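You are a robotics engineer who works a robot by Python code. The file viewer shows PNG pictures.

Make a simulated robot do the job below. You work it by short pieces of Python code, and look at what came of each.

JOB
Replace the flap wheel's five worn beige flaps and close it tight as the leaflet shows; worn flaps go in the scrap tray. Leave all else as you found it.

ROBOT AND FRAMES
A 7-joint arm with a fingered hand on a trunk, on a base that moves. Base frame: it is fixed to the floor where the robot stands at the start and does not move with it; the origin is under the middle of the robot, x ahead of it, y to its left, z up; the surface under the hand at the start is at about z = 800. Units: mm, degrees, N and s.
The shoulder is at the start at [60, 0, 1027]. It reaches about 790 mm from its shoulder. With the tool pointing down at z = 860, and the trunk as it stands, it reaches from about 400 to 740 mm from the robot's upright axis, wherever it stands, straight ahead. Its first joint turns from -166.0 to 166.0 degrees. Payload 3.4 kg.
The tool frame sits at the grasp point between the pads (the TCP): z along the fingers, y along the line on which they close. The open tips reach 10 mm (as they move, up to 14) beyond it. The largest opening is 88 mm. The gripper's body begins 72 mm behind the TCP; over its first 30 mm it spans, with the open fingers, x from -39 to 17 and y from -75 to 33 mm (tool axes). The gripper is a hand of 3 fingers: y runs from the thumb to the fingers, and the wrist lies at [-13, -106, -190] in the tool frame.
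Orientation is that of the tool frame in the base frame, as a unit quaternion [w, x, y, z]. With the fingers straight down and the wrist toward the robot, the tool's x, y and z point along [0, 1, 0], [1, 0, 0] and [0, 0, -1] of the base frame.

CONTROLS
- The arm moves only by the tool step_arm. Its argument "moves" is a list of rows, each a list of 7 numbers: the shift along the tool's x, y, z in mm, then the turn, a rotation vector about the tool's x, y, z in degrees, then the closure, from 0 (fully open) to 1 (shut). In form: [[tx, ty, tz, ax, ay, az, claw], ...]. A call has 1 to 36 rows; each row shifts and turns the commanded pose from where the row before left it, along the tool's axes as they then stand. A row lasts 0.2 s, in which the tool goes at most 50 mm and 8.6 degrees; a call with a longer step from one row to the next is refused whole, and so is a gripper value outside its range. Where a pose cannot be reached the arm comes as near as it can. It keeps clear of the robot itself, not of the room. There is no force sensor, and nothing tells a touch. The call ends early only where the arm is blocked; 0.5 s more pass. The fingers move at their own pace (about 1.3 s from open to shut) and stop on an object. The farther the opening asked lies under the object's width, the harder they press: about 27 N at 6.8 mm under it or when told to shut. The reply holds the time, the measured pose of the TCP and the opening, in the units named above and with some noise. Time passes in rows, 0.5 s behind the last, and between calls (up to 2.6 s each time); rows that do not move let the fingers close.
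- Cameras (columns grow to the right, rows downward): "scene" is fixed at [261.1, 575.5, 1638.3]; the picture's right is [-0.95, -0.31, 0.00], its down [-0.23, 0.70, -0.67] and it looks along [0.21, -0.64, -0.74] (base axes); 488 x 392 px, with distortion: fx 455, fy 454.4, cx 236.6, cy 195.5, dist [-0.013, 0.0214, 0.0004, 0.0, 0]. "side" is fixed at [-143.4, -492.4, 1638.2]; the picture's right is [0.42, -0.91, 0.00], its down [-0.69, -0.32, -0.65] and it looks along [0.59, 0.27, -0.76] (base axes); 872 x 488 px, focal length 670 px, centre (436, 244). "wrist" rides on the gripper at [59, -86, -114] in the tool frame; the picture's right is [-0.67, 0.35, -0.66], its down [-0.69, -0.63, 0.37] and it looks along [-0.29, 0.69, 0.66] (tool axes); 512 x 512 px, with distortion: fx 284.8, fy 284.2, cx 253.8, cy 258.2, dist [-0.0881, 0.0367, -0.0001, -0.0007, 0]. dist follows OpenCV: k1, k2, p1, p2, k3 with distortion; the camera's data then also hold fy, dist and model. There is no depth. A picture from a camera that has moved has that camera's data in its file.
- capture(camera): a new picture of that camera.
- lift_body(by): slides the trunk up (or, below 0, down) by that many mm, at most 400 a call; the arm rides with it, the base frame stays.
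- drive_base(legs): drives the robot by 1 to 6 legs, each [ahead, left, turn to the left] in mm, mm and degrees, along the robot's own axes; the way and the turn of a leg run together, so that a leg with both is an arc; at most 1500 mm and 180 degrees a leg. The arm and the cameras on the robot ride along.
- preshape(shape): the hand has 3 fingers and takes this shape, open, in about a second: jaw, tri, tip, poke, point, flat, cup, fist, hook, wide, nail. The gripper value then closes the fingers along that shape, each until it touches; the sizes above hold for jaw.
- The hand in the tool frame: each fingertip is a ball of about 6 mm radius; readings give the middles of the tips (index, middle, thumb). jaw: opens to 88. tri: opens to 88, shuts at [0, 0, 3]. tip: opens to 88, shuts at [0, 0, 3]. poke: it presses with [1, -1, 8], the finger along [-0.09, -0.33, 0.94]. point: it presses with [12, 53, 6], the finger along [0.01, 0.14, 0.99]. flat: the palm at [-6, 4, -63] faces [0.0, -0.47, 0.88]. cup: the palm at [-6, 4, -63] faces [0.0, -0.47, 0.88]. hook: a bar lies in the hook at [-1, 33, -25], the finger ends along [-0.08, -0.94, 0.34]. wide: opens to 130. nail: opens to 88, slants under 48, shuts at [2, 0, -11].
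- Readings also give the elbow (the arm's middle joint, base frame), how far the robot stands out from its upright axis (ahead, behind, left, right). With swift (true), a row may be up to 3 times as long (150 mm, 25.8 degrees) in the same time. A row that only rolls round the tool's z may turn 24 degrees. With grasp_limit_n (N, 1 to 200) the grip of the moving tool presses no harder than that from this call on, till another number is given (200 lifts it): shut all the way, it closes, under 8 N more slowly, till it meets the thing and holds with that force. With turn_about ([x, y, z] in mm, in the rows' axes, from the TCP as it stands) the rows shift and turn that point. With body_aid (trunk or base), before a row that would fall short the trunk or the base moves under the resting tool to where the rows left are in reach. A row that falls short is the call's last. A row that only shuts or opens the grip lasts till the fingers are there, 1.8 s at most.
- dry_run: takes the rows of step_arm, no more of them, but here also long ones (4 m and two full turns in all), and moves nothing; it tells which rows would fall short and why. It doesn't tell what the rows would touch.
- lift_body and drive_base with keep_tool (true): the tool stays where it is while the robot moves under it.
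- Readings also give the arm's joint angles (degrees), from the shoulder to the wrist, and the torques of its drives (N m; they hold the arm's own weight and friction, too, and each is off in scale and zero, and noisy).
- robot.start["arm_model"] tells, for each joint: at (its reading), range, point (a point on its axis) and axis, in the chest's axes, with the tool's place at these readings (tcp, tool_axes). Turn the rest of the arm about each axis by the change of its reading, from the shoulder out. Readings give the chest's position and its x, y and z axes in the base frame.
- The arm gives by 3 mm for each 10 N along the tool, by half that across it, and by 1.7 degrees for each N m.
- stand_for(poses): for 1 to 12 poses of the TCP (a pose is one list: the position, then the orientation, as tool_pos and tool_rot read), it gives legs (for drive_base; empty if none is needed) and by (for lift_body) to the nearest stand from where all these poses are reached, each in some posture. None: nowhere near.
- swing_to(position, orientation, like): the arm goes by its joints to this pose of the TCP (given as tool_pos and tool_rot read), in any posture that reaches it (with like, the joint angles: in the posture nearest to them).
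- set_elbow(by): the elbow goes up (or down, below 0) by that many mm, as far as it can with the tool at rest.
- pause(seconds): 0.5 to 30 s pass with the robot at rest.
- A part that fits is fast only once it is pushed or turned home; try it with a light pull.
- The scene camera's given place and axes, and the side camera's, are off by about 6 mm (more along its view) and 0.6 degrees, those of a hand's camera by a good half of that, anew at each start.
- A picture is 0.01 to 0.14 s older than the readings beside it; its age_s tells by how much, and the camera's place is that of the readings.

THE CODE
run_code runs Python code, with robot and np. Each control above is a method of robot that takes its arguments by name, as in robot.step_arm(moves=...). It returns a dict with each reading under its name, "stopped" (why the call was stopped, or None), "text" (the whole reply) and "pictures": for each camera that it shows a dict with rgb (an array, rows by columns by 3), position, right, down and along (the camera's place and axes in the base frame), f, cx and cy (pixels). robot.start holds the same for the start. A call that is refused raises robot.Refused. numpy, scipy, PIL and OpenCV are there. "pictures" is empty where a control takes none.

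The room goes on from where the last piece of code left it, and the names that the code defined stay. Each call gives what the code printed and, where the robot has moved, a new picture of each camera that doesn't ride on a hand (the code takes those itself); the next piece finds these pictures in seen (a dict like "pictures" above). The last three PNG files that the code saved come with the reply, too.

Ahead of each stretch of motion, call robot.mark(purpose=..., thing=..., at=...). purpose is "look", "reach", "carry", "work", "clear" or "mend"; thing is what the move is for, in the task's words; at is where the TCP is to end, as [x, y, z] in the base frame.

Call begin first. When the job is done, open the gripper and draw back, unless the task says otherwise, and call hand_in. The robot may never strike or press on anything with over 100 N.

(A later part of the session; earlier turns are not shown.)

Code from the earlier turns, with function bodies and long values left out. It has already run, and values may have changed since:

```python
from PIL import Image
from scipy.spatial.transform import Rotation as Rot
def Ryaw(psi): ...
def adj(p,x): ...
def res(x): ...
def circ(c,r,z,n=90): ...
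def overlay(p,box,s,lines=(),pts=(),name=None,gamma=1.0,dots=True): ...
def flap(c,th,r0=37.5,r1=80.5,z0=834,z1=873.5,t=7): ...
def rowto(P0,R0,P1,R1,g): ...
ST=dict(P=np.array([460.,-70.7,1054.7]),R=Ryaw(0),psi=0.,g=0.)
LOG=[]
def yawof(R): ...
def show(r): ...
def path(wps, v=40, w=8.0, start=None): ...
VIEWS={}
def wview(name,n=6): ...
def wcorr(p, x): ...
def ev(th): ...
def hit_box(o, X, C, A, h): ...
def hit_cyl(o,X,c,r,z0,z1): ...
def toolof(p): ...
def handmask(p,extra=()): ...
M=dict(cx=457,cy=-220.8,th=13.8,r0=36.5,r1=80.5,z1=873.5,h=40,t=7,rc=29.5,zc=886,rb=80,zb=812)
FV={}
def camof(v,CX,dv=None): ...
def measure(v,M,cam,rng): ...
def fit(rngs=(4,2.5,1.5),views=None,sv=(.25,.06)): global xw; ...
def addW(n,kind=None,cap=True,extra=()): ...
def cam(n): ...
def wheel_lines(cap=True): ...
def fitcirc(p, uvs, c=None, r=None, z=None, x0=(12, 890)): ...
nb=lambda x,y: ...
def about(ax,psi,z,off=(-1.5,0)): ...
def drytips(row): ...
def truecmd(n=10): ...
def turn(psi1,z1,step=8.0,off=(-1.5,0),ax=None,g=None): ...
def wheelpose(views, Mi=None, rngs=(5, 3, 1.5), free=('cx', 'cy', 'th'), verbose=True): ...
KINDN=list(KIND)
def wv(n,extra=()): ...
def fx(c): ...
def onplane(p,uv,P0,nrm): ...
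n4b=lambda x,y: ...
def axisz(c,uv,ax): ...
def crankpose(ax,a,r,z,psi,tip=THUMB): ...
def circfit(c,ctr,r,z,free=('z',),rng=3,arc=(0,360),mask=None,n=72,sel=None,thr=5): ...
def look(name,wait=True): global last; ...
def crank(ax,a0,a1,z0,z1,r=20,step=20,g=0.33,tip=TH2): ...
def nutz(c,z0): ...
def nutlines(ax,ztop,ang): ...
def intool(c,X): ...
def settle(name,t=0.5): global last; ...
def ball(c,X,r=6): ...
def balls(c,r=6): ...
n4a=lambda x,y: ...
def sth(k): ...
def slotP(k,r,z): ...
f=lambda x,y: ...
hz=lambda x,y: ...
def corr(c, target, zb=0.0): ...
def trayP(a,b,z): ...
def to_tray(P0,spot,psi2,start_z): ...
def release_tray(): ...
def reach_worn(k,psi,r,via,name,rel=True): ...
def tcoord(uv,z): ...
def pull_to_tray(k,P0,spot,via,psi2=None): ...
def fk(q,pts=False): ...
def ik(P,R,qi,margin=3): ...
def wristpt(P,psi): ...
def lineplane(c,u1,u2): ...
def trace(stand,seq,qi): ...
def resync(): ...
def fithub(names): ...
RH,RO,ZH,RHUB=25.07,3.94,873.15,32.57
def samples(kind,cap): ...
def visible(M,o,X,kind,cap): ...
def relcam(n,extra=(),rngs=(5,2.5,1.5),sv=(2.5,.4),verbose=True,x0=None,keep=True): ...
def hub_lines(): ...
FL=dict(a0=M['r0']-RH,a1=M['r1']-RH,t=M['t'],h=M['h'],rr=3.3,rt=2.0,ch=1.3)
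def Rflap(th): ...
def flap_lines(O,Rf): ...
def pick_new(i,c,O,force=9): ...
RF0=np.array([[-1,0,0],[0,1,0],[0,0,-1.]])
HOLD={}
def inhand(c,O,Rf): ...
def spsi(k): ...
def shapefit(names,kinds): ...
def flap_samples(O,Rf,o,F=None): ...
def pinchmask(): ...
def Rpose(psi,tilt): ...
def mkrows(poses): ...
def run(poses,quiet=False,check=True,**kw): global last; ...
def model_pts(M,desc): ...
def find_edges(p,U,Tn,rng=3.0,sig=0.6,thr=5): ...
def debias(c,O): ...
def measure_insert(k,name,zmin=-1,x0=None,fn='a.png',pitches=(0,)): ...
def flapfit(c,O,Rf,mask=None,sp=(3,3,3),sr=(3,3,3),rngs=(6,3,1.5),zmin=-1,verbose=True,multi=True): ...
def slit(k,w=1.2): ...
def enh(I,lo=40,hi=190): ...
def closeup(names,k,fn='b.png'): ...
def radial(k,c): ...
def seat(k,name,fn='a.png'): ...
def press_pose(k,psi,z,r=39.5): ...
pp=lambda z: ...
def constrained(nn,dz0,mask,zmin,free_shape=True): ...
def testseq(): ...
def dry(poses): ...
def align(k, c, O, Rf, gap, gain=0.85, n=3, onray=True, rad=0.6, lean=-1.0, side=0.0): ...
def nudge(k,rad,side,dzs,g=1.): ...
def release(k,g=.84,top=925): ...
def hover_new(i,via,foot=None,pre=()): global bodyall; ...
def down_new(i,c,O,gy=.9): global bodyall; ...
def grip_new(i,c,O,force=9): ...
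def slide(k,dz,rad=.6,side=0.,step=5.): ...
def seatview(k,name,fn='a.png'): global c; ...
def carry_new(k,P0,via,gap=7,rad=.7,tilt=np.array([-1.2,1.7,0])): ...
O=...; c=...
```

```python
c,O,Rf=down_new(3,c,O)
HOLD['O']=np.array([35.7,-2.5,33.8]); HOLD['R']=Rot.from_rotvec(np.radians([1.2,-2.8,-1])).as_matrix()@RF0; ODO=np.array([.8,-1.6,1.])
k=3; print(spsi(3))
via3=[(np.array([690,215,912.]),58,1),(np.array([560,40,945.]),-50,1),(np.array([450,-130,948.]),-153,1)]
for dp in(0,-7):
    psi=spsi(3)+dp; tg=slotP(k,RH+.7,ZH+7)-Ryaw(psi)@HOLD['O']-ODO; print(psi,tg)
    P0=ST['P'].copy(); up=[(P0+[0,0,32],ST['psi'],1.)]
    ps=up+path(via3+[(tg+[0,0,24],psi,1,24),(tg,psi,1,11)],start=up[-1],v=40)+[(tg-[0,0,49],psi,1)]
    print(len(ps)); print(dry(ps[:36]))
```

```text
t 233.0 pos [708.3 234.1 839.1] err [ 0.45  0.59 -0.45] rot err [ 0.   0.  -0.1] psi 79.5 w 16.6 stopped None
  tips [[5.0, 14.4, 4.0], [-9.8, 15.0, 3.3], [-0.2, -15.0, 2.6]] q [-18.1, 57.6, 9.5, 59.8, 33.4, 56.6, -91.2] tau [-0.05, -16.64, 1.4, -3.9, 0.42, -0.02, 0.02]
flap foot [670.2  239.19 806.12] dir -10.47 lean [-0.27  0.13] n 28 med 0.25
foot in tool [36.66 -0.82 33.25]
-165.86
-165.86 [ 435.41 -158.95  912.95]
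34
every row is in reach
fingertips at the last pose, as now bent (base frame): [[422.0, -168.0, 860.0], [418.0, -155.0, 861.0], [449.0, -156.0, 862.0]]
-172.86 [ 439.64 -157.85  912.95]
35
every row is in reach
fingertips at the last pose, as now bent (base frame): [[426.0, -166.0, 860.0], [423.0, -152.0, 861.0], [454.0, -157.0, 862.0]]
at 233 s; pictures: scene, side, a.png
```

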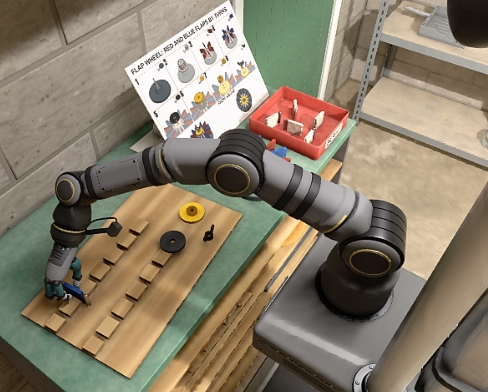

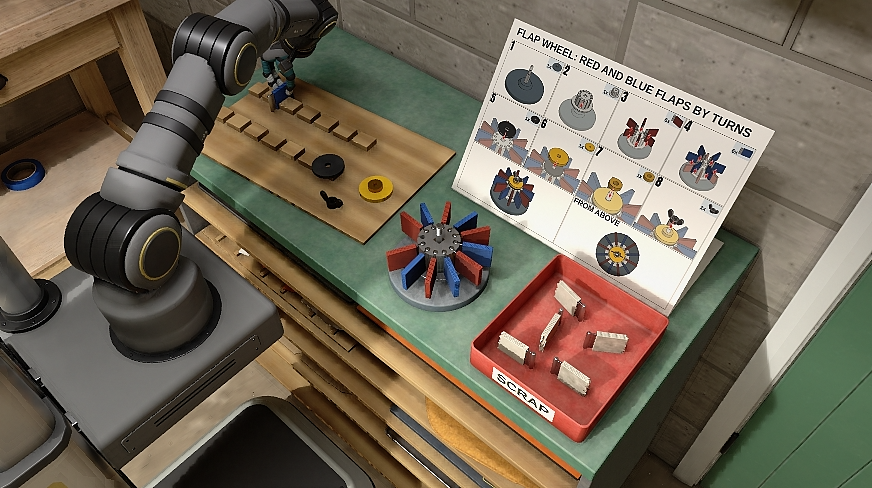

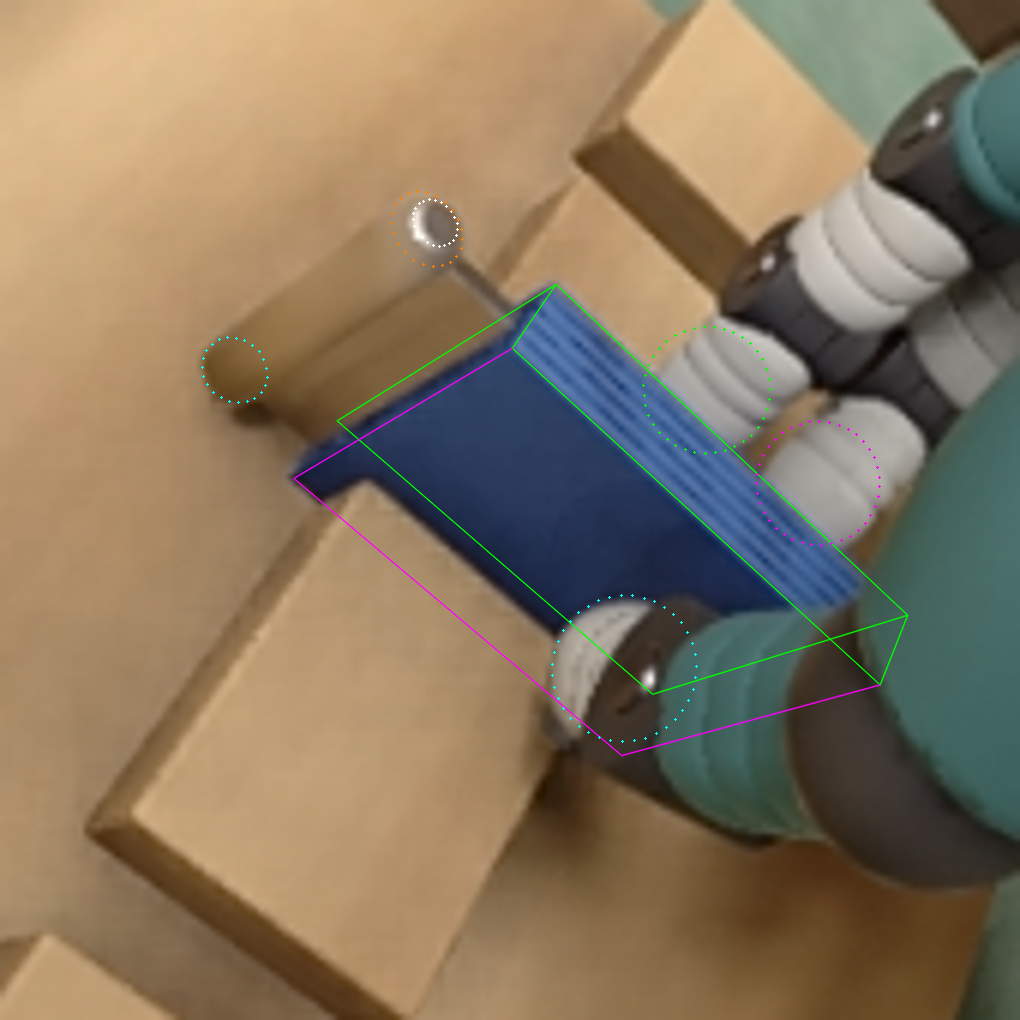

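```python
P0=grip_new(3,c,O)
carry_new(3,P0,via3)
c,O,Rf=measure_insert(3,'i3a')
```

```text
t 234.8 pos [708.4 234.2 839.1] err [ 0.53  0.58 -0.45] rot err [ 0.   0.  -0.1] psi 79.5 w 6.3 stopped None
  tips [[4.7, 6.2, 2.5], [-9.2, 5.5, 3.1], [0.2, -10.3, 2.5]] q [-18.1, 57.6, 9.5, 59.8, 33.4, 56.5, -91.2] tau [-0.1, -17.43, 1.32, -3.91, 0.4, -0.02, 0.07]
t 242.4 pos [ 435.4 -158.1  910.3] err [-0.94 -0.42 -1.62] rot err [0.12 0.08 0.39] psi -166.7 w 4.7 stopped None
  tips [[4.7, 6.2, 2.5], [-10.4, 6.2, 3.9], [0.2, -10.3, 2.5]] q [-37.2, 39.1, -60.2, 101.7, 2.2, 80.3, 125.4] tau [-0.25, -10.41, -4.34, -2.76, -0.44, 0.12, 0.1]
i3a hand true [ 437.29 -162.42  911.83] yaw -165.34 true-read [-0.01 -3.69  0.95  0.02  0.07  1.  ] n 344 med 0.37 play [ 1.2 -0.  -5.8 -0.1  2.9 -0.2  0.5  0.3 -1.   0.3 -5.4]
in hand: foot [35.78 -1.31 33.28] turn about tool xyz [ 2.78 -1.48  3.01]
score 51 foot-hole: radial -2.33 side 0.73 height 6.74 | along the ray radial -1.63 side 4.77 | lean radial 0.05 side 1.52 yaw -2.46
at 242 s; pictures: scene, side, a.png
```

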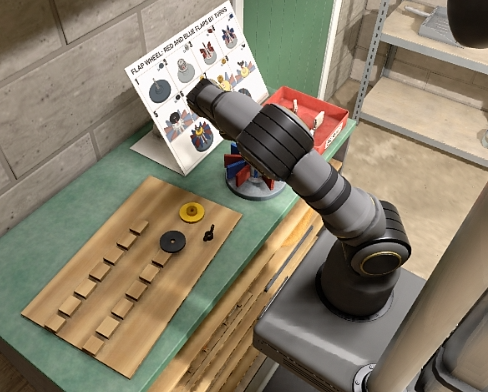

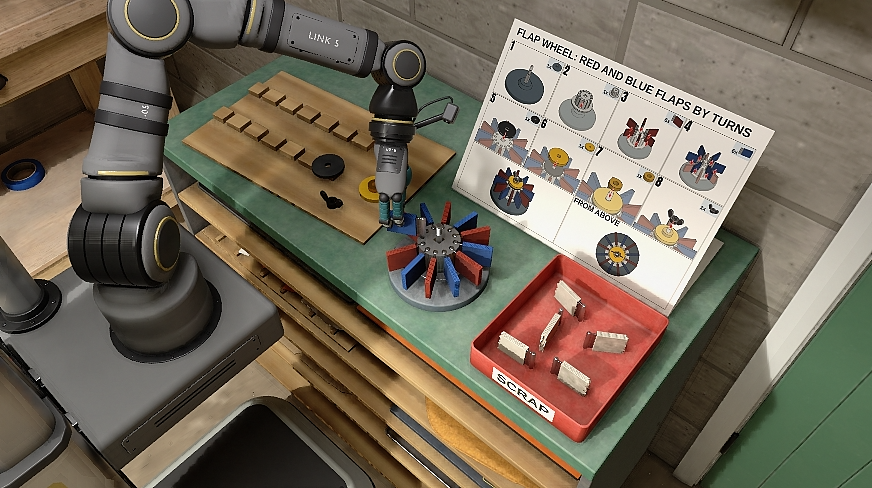

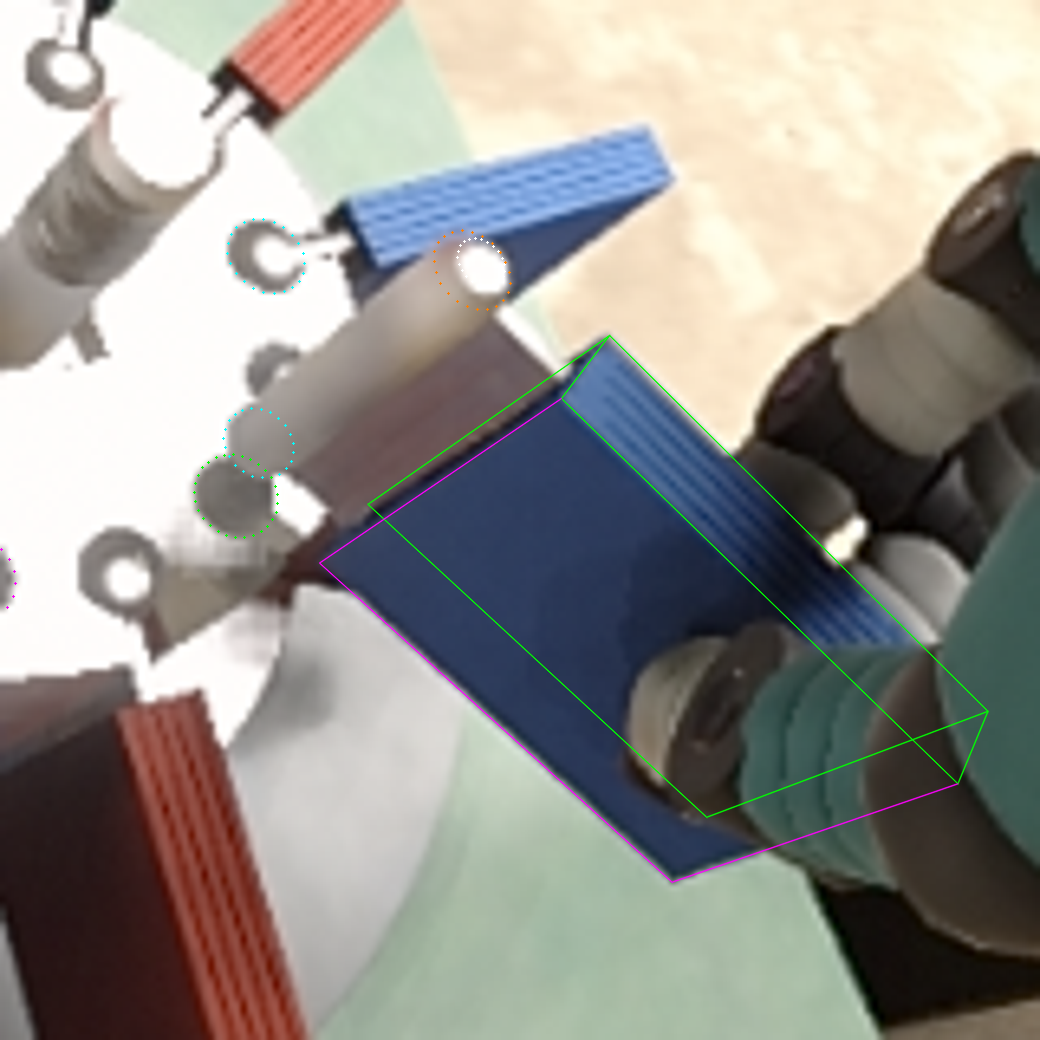

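```python
run(align(3,c,O,Rf,2.5,onray=False,side=-.3))
c,O,Rf=measure_insert(3,'i3b',x0=c['x'])
```

```text
shift [-0.18  2.42 -3.66] psi -164.56 tilt [-2.47  0.83 -0.03]
t 243.3 pos [ 436.1 -157.1  907.3] err [-0.06 -1.84 -0.96] rot err [-0.13 -0.09  0.06] psi -164.6 w 4.7 stopped None
  tips [[4.7, 6.2, 2.5], [-10.4, 6.2, 3.9], [0.2, -10.3, 2.5]] q [-37.7, 39.6, -59.7, 101.9, 1.5, 80.2, 124.7] tau [0.25, -9.49, -3.98, -3.23, -0.36, 0.23, 0.12]
i3b hand true [ 436.71 -159.84  908.69] yaw -163.5 true-read [-0.94 -2.37  0.61 -0.03  0.1   0.98] n 336 med 0.37 play [ 1.2  0.  -5.7 -0.1  3.1 -0.1  0.5  0.3 -1.   0.1 -5.3]
in hand: foot [35.66 -1.05 33.52] turn about tool xyz [ 2.77 -1.58  3.29]
score 52 foot-hole: radial 0.72 side 0.50 height 3.04 | along the ray radial 1.01 side 2.42 | lean radial -0.53 side 0.24 yaw -0.92
at 243 s; pictures: scene, side, a.png
```

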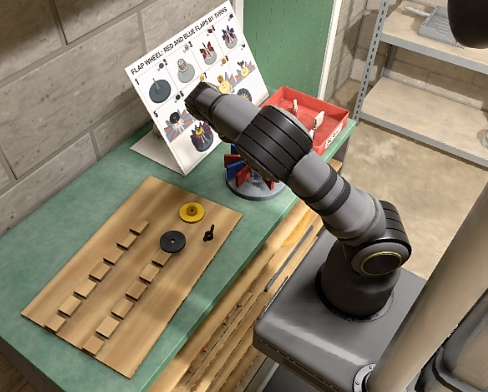

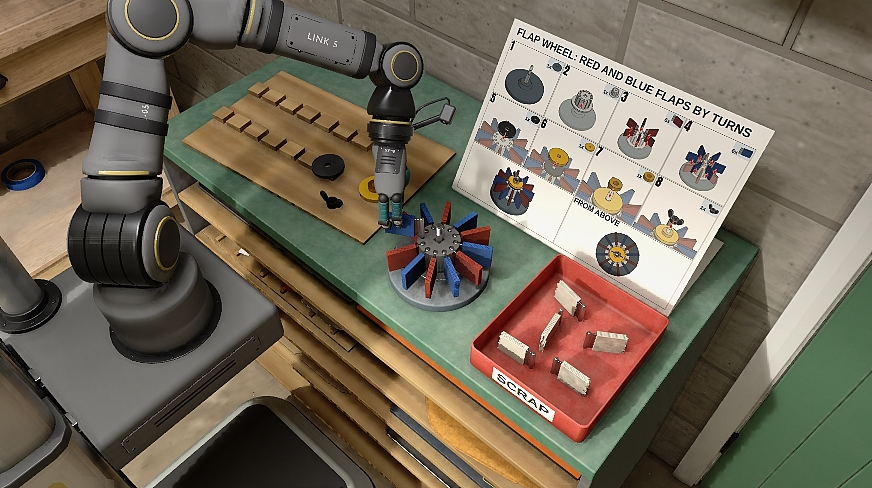

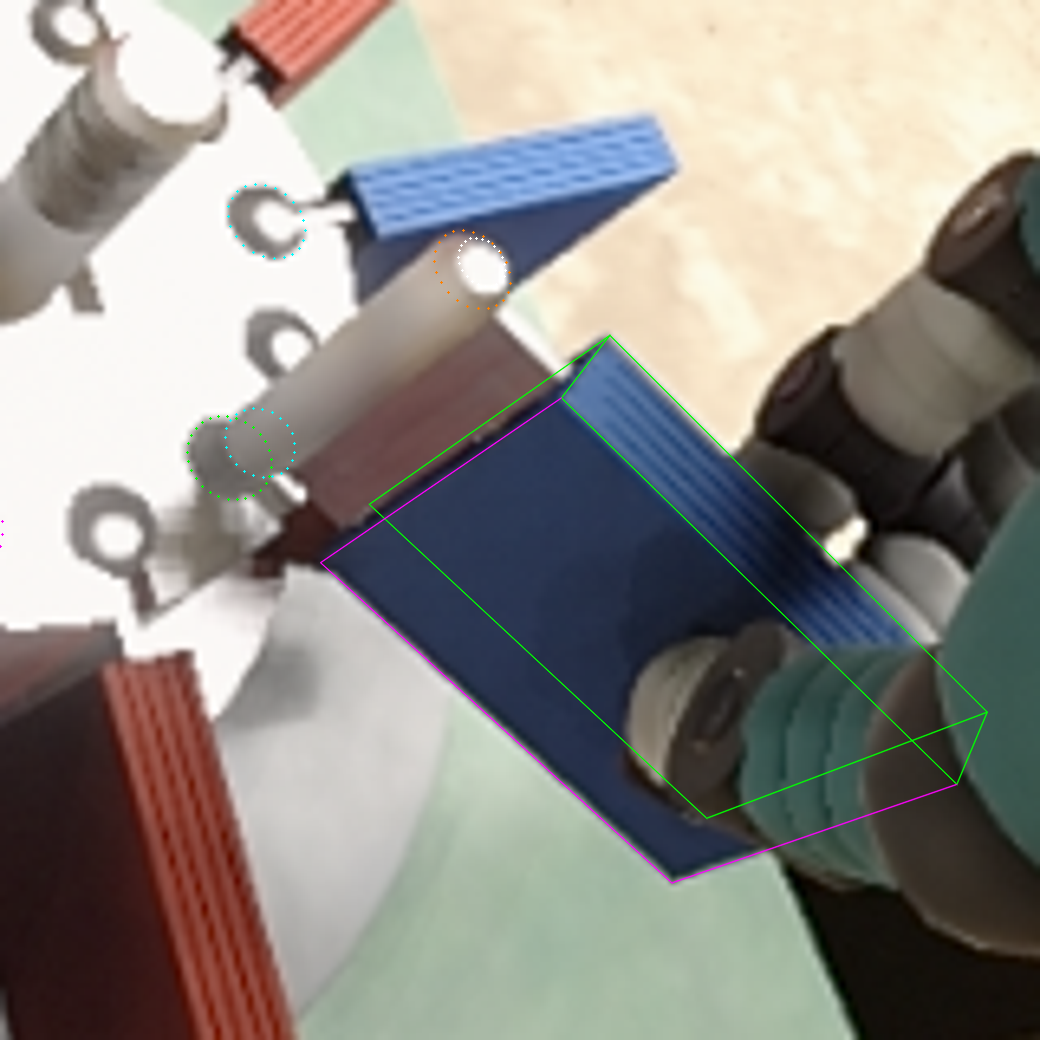

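```python
nudge(3,-.3,-.8,[-1,-3.3,-5.6,-8])
c,O,Rf=measure_insert(3,'i3c',x0=c['x'],zmin=8,pitches=(0,3))
```

```text
t 244.4 pos [ 436.5 -158.   900.8] err [-0.51 -2.65  0.54] rot err [-0.29 -0.11  0.07] psi -164.6 w 4.6 stopped None
  tips [[4.7, 6.2, 2.5], [-10.4, 6.2, 3.9], [0.2, -10.3, 2.5]] q [-37.1, 40.5, -59.0, 102.1, 2.2, 79.1, 124.8] tau [0.37, -9.64, -4.03, -2.99, -0.38, 0.16, 0.03]
i3c hand true [ 437.62 -159.95  900.72] yaw -163.54 true-read [-1.29 -2.08  0.73 -0.07  0.1   1.03] n 340 med 0.37 play [ 1.2 -0.  -5.8 -0.1  3.1 -0.1  0.5  0.3 -1.   0.3 -5.4]
in hand: foot [35.99 -1.7  32.71] turn about tool xyz [ 2.77 -1.06  2.71]
score 46 foot-hole: radial 0.09 side -1.04 height -4.12 | along the ray radial -0.29 side -3.66 | lean radial 0.00 side 0.31 yaw -0.37
at 244 s; pictures: scene, side, a.png
```

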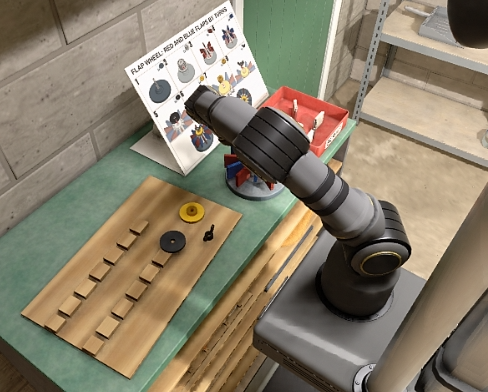

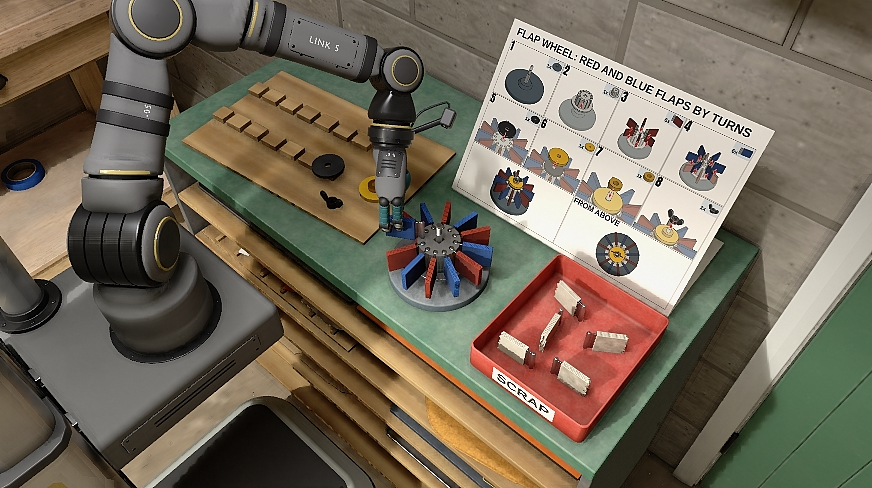

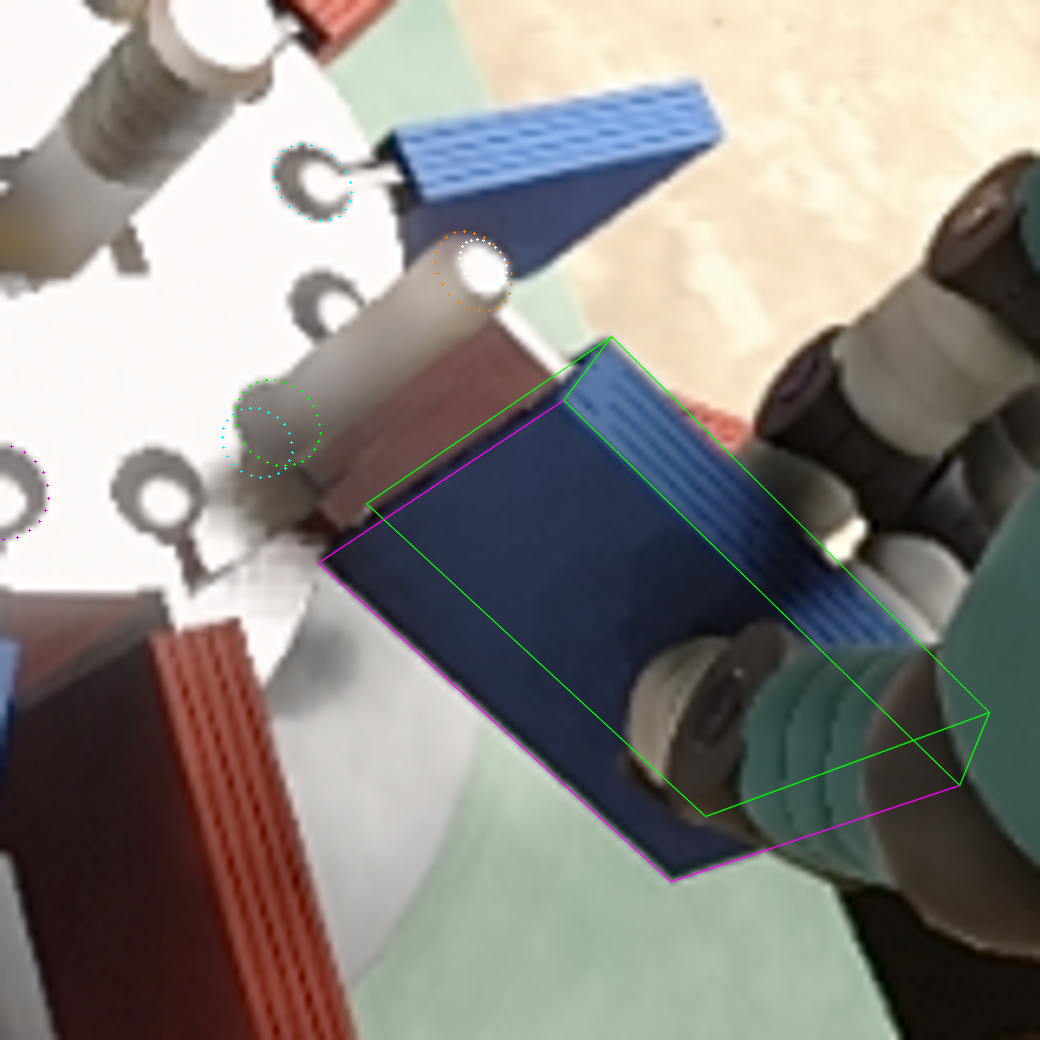

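```python
slide(3,-27,.1,.3)
seatview(3,'i3d')
```

```text
t 245.9 pos [ 436.  -156.3  872.8] err [-0.69 -0.97 -0.46] rot err [-0.13 -0.09  0.06] psi -164.6 w 5.2 stopped None
  tips [[5.3, 6.1, 1.1], [-10.4, 6.2, 3.9], [0.2, -10.3, 2.5]] q [-35.6, 43.5, -56.7, 103.2, 4.2, 75.6, 125.4] tau [0.24, -10.11, -4.25, -2.4, -0.37, 0.14, 0.1]
i3d hand true [ 436.67 -160.05  874.4 ] yaw -163.51 true-read [-0.13 -2.01  1.18  0.03  0.13  0.98] n 345 med 0.35 play [ 1.3  0.1 -5.8  0.   3.1 -0.1  0.6  0.4 -1.   0.5 -5.3]
foot above seat if unslipped 8.5 TCP r 61.9
at 246 s; pictures: scene, side, a.png
```

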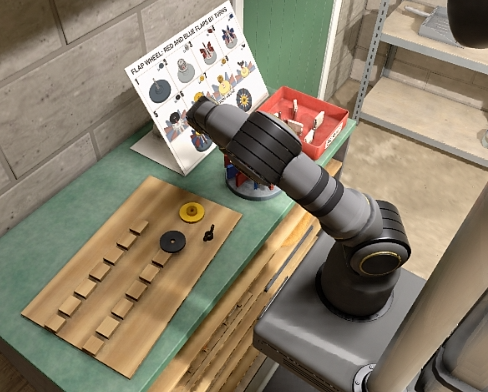

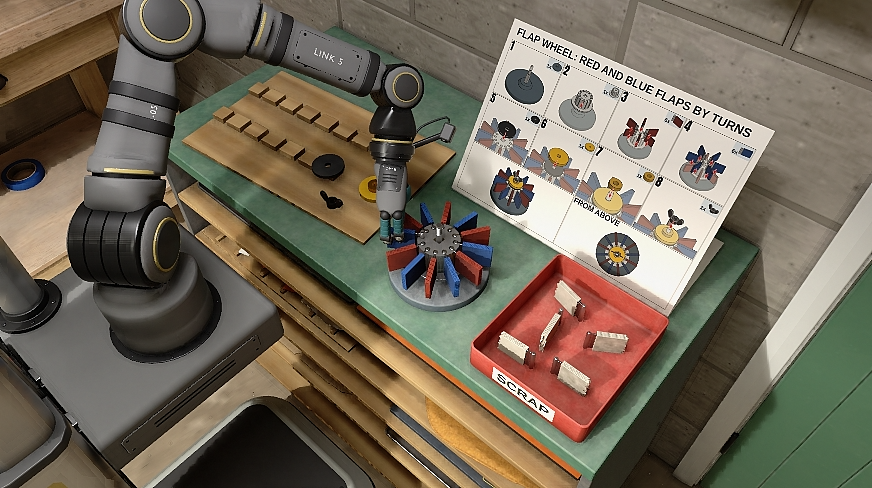

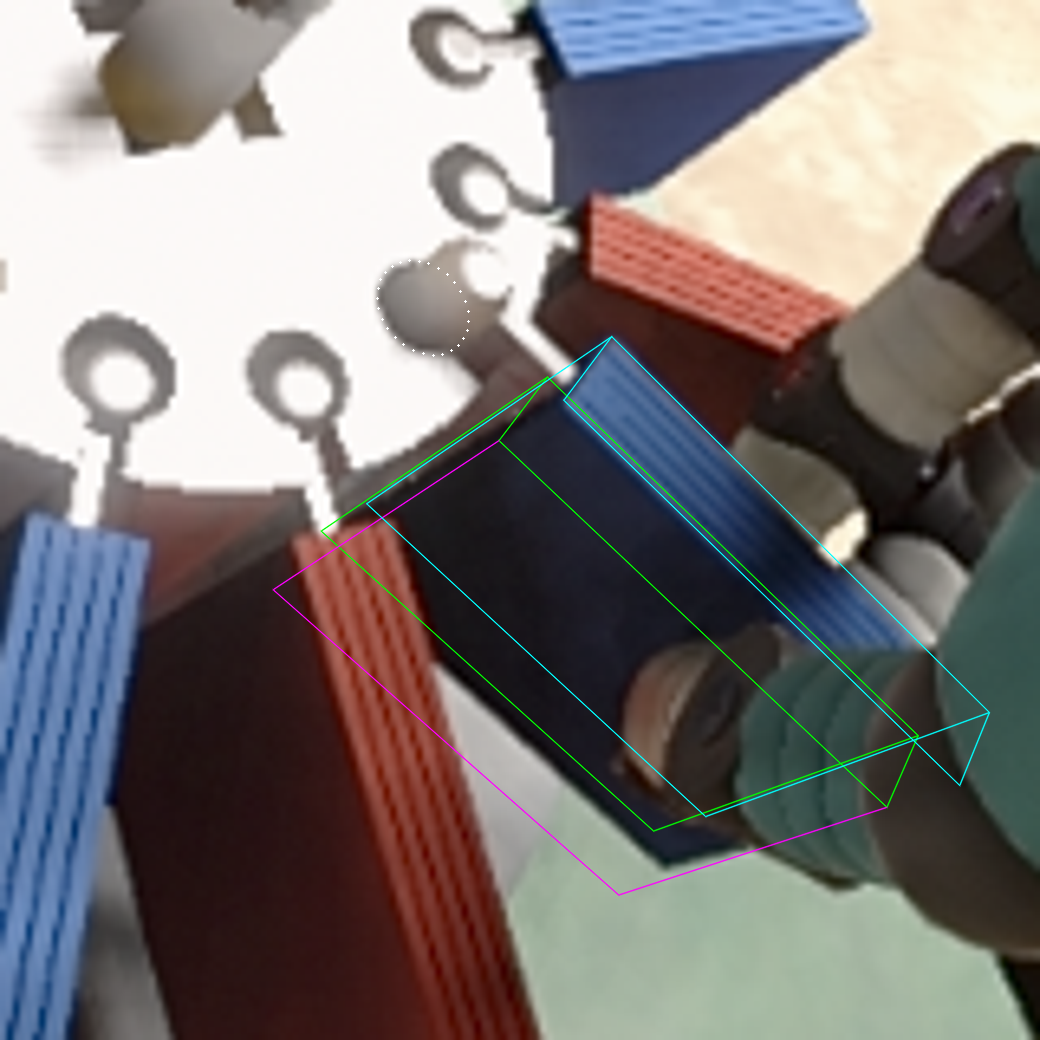

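```python
H0=dict(HOLD)
c,O,Rf=measure_insert(3,'i3d2',x0=c['x'],zmin=36,pitches=(0,2,4))
Ia=overlay(VIEWS['i3c']['rel'],(190,240,290,370),5,gamma=.55); Ib=overlay(c,(190,240,290,370),5,gamma=.55)
Image.fromarray(np.hstack([Ia,Ib])).save('b.png')
```

```text
i3d2 hand true [ 436.7  -160.03  874.43] yaw -163.51 true-read [-0.1  -1.99  1.21  0.02  0.14  0.98] n 331 med 0.37 play [ 1.3  0.1 -5.9  0.1  3.1 -0.2  0.6  0.4 -1.   0.5 -5.3]
in hand: foot [37.51 -1.32 31.93] turn about tool xyz [ 1.46 -1.13  3.33]
score 37 foot-hole: radial -1.30 side -0.42 height -29.60 | along the ray radial -3.70 side -18.73 | lean radial -0.06 side -0.96 yaw -0.96
at 246 s; pictures: a.png, b.png
```

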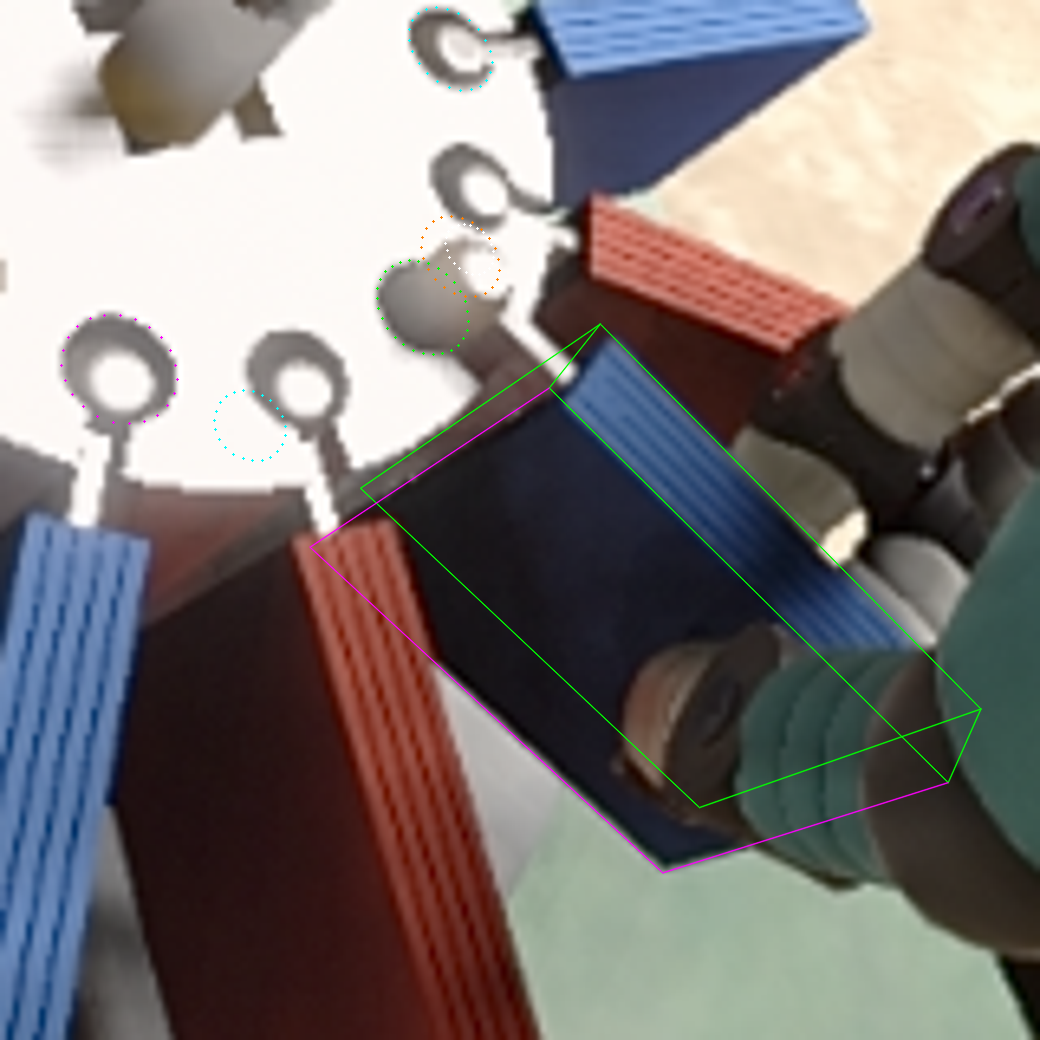

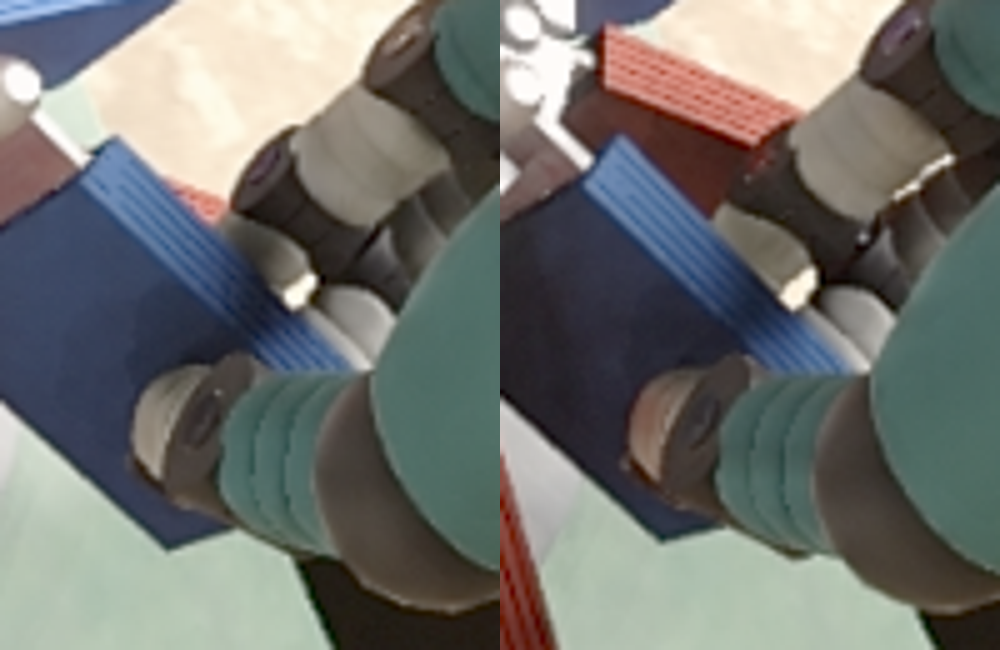

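```python
HOLD.update(H0)
P=ST['P'].copy(); t0=ST['tilt'].copy(); e=ev(sth(3))
run([(P-.5*e*f+[0,0,dz],ST['psi'],1.,t0+[0,-2*f,0]) for f,dz in[(.6,0),(1,-1.5),(1,-4.5),(1,-7.5),(1,-10)]])
seatview(3,'i3e')
```

```text
t 247.4 pos [ 437.5 -156.9  864.3] err [ 0.69 -1.09  1.04] rot err [-0.03  0.14  0.06] psi -164.6 w 5.7 stopped None
  tips [[5.3, 6.1, 1.1], [-10.4, 6.2, 3.9], [0.2, -10.3, 2.5]] q [-33.2, 45.1, -54.9, 101.7, 5.5, 76.3, 123.6] tau [0.66, -10.37, -3.58, -2.38, -0.06, -0.08, 0.01]
i3e hand true [ 437.   -160.1   864.75] yaw -163.31 true-read [-0.54 -1.73  0.47  0.23  0.14  1.11] n 331 med 0.39 play [ 1.2  0.  -6.   0.2  3.  -0.2  0.7  0.4 -1.   0.6 -5.1]
foot above seat if unslipped -2.7 TCP r 61.7
at 247 s; pictures: scene, side, a.png
```

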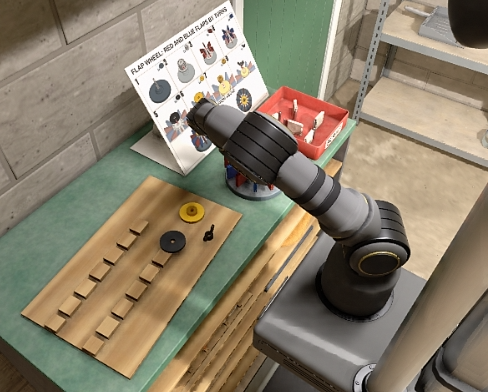

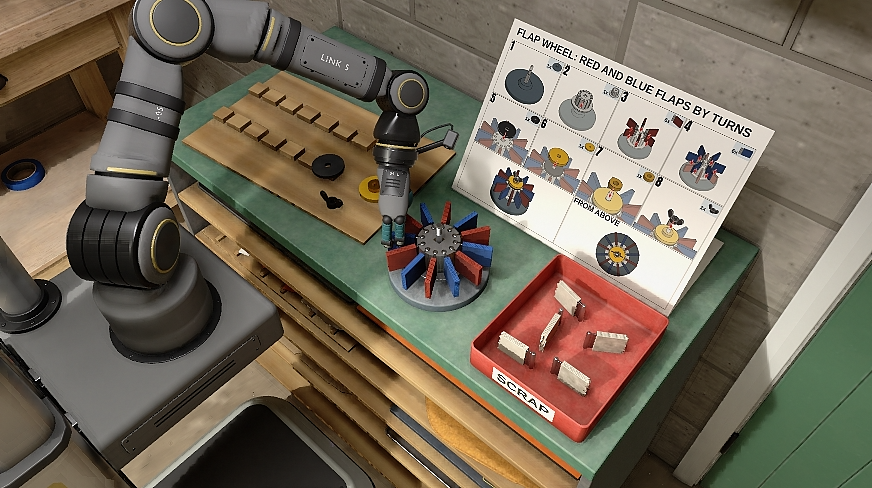

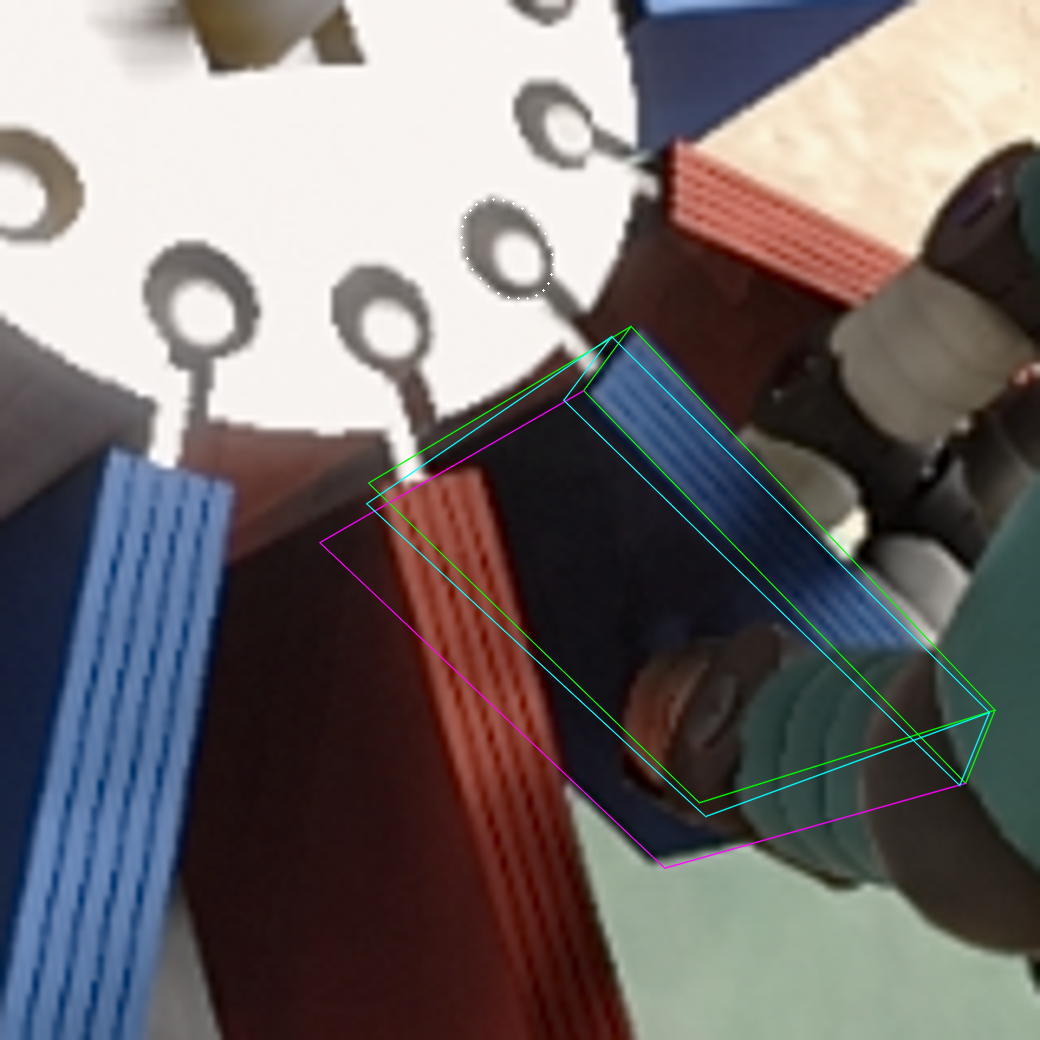

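```python
for s,l in LOG:
    if l['time']<90: print(round(l['time'],1),s['P'].round(1),round(s['psi'],1),round(s['g'],2),'w',l['grip_width'],np.round(l['tool_pos'],1))
print(list(VIEWS.keys())); print(list(FV.keys()))
ims=[overlay(cam(n),(60,150,400,490),1.5,gamma=.8) for n in('w4','c4','n15')]
Image.fromarray(np.hstack(ims)).save('a.png')
```

```text
2.2 [ 457. -219.  945.] -18.5 0.42 w 51.5 [ 458.8 -216.4  946.5]
4.8 [ 455.9 -220.8  906. ] -19.5 0.58 w 36.7 [ 455.4 -223.6  906.6]
6.7 [ 456.2 -220.2  905.3] -19.5 1.0 w 9.5 [ 457.5 -221.1  906.3]
8.8 [ 455.  -220.3  905.5] 30.5 1.0 w 0.1 [ 458.3 -222.1  907.6]
11.0 [ 457.6 -224.1  911. ] 28 0.66 w 31.6 [ 458.1 -224.1  910.7]
16.4 [ 479.8 -205.2  911.4] 28 0.0 w 85.3 [ 479.8 -204.3  911.7]
24.4 [ 479.8 -205.2  913.9] 28 0.0 w 86.3 [ 479.5 -205.6  916.4]
29.6 [ 467.5 -212.5  911.3] 28 0.33 w 61.3 [ 467.  -212.5  912.2]
34.1 [ 467.5 -212.5  912.8] 28 0.33 w 58.5 [ 466.6 -213.9  914.8]
38.5 [ 467.  -212.8  913.8] 28 0.33 w 58.4 [ 466.1 -213.4  914.7]
40.9 [ 454.6 -218.4  911.3] -40.0 0.62 w 30.9 [ 453.5 -218.7  911.9]
43.1 [ 453.8 -218.3  911.3] -40 1.0 w 12.5 [ 452.9 -218.6  913.5]
44.5 [ 453.8 -218.3  927.3] -40 1.0 w 14.1 [ 453.4 -217.2  929.9]
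47.1 [500.   5. 836.] -15.0 1.0 w 14.5 [499.2   5.5 837.4]
48.8 [500.    5.  815.8] -15 1 w 14.0 [500.9   5.3 818.8]
51.5 [500.    5.  845.8] -15 0.45 w 47.5 [499.4   4.6 849. ]
54.5 [ 454.  -218.1  886. ] -15.0 0.1 w 81.3 [ 453.4 -219.3  889. ]
56.5 [ 453.2 -216.6  884. ] -15 1.0 w 52.3 [ 452.9 -217.6  887.5]
59.1 [ 453.2 -216.6  922. ] -15 1.0 w 52.6 [ 453.1 -217.3  925.1]
61.7 [560.  -52.  813.3] -10.0 1.0 w 52.3 [560.  -51.5 818. ]
64.1 [560.  -52.  845.3] -10 0.12 w 74.5 [558.9 -52.6 847.9]
66.6 [ 453.7 -218.1  893. ] -1.0 0.12 w 74.5 [ 453.4 -218.   897.3]
69.2 [ 453.2 -218.7  880. ] -1 1 w 50.6 [ 453.  -217.2  883.4]
70.5 [ 453.2 -218.7  892. ] -1 1.0 w 50.7 [ 453.1 -218.7  894.6]
73.9 [568.6  50.  821.8] -10.0 1.0 w 49.9 [570.   49.2 826.8]
76.0 [568.6  50.  856.8] -10 0.2 w 69.6 [568.6  50.1 857.9]
78.7 [ 436.2 -281.1  892. ] -15.9 0.82 w 15.9 [ 434.3 -281.   894.2]
80.5 [ 436.8 -281.3  866.1] -15.9 0.85 w 13.9 [ 435.7 -281.1  868. ]
82.0 [ 435.7 -281.   866.1] -15.9 1.0 w 5.2 [ 435.2 -282.5  868.2]
83.6 [ 435.7 -281.   887.1] -15.9 1.0 w 5.0 [ 436.1 -281.4  889.7]
86.5 [ 341.8 -478.4  839. ] -15.9 1.0 w 5.0 [ 340.9 -479.4  841. ]
88.6 [ 341.8 -478.4  861. ] -15.9 0.7 w 26.2 [ 341.2 -480.1  864.3]
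['n0', 'W0', 'n1', 'n2', 'n3', 'n4', 'n5', 'n6', 'n7', 'n8', 'n9', 'n10', 'n11', 'n12', 'n13', 'n14', 'n15', 'c0', 'c1', 'c2', 'c3', 'c4', 'w0', 'w1', 'w2', 'w3', 'w4', 'f8a', 'f8b', 'f8c', 'f8d', 'f9a', 'f9b', 'f9c', 't9', 'f3a', 'f3b', 'f3c', 't3', 'f5a', 'f5b', 'f5c', 't5', 'f0a', 'f0b', 'f0c', 't0', 'd0', 'b1a', 'b1b', 'b1c', 'i8a', 'i8b', 'i8c', 'i8d', 'i8e', 'i8f', 'i8g', 'i8h', 'i8i', 'i8j', 'i8k', 'i8l', 'p0', 'p1', 'p2', 'b5a', 'b5b', 'b5c', 'i0a', 'i0b', 'i0c', 'i0d', 'i0e', 'i0f', 'b4a', 'b4b', 'i9a', 'i9b', 'i9c', 'i9d', 'i9e', 'b2a', 'b2b', 'i5a', 'i5b', 'i5c', 'i5d', 'i5e', 'i5f', 'b3a', 'b3b', 'i3a', 'i3b', 'i3c', 'i3d', 'i3d2', 'i3e']
['S', 'C', 'W0', 'n0', 'n1']
at 247 s; pictures: a.png
```

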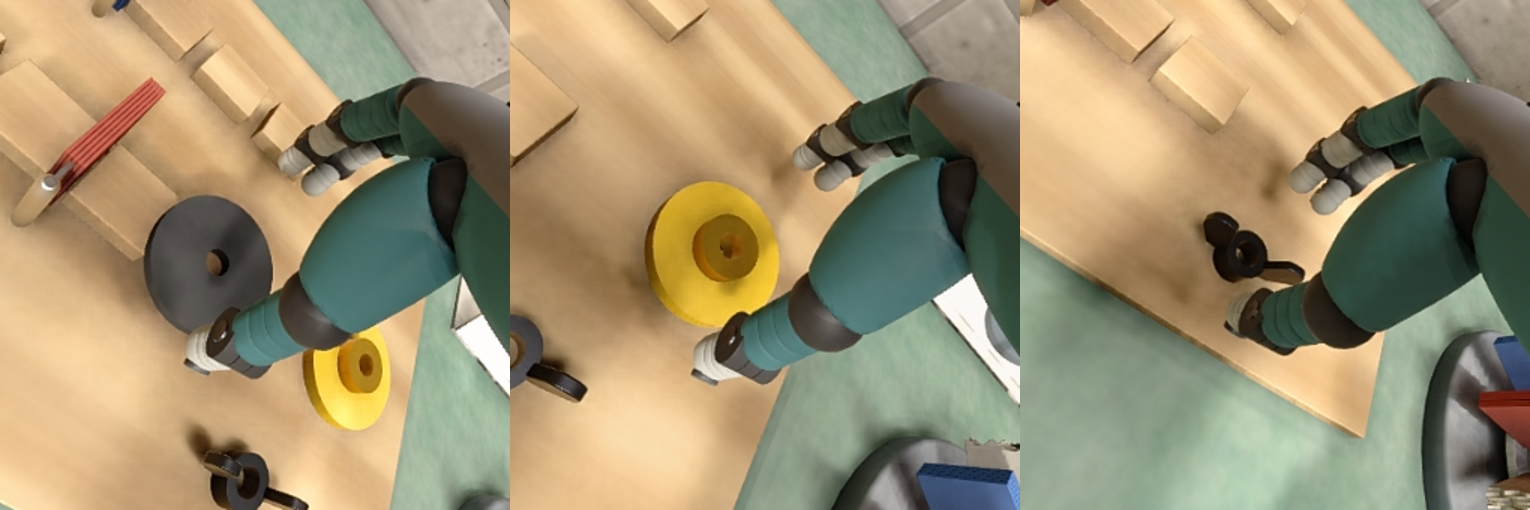

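```python
release(3)
p=look('all12'); c=relcam('all12',x0=c['x'])
overlay(c,(0,130,340,470),3,wheel_lines() if False else [],name='a.png',gamma=.8)
for k in range(12):
    try:
        best=None
        for dz in(0,3):
            O,Rf=flapfit(c,slotP(k,RH,872.8-FL['h']+dz),Rflap(sth(k)+M['d%d'%k]),mask=handmask(p),sp=(.5,.5,3),sr=(1.,1.,3),zmin=45,rngs=(3,2,1.3),verbose=False,multi=False)
            if best is None or flapfit.sc>best[0]: best=(flapfit.sc,O)
        print(k,KINDN[k],'score',round(best[0]),'above seat %.1f'%(best[1][2]+FL['h']-872.8))
    except Exception as e: print(k,'err',e)
```

```text
all12 hand true [ 437.32 -159.97  903.55] yaw -163.25 true-read [-1.48 -1.15  1.93 -0.04  0.13  1.06] n 411 med 0.36 play [ 1.3  0.1 -5.6  0.3  0.2  3.  -0.2  0.6  0.4 -1.   0.4 -5.3]
0 r score 29 above seat -2.9
1 b score 45 above seat 3.6
2 r score 49 above seat 2.9
3 b score 34 above seat -0.1
4 r score 37 above seat -0.2
5 b score 54 above seat 0.1
6 r score 45 above seat 0.2
7 b score 48 above seat 0.1
8 r score 48 above seat 0.3
9 b score 32 above seat 0.1
10 r score 15 above seat 1.2
11 b score 13 above seat -0.6
at 249 s; pictures: scene, side, a.png
```

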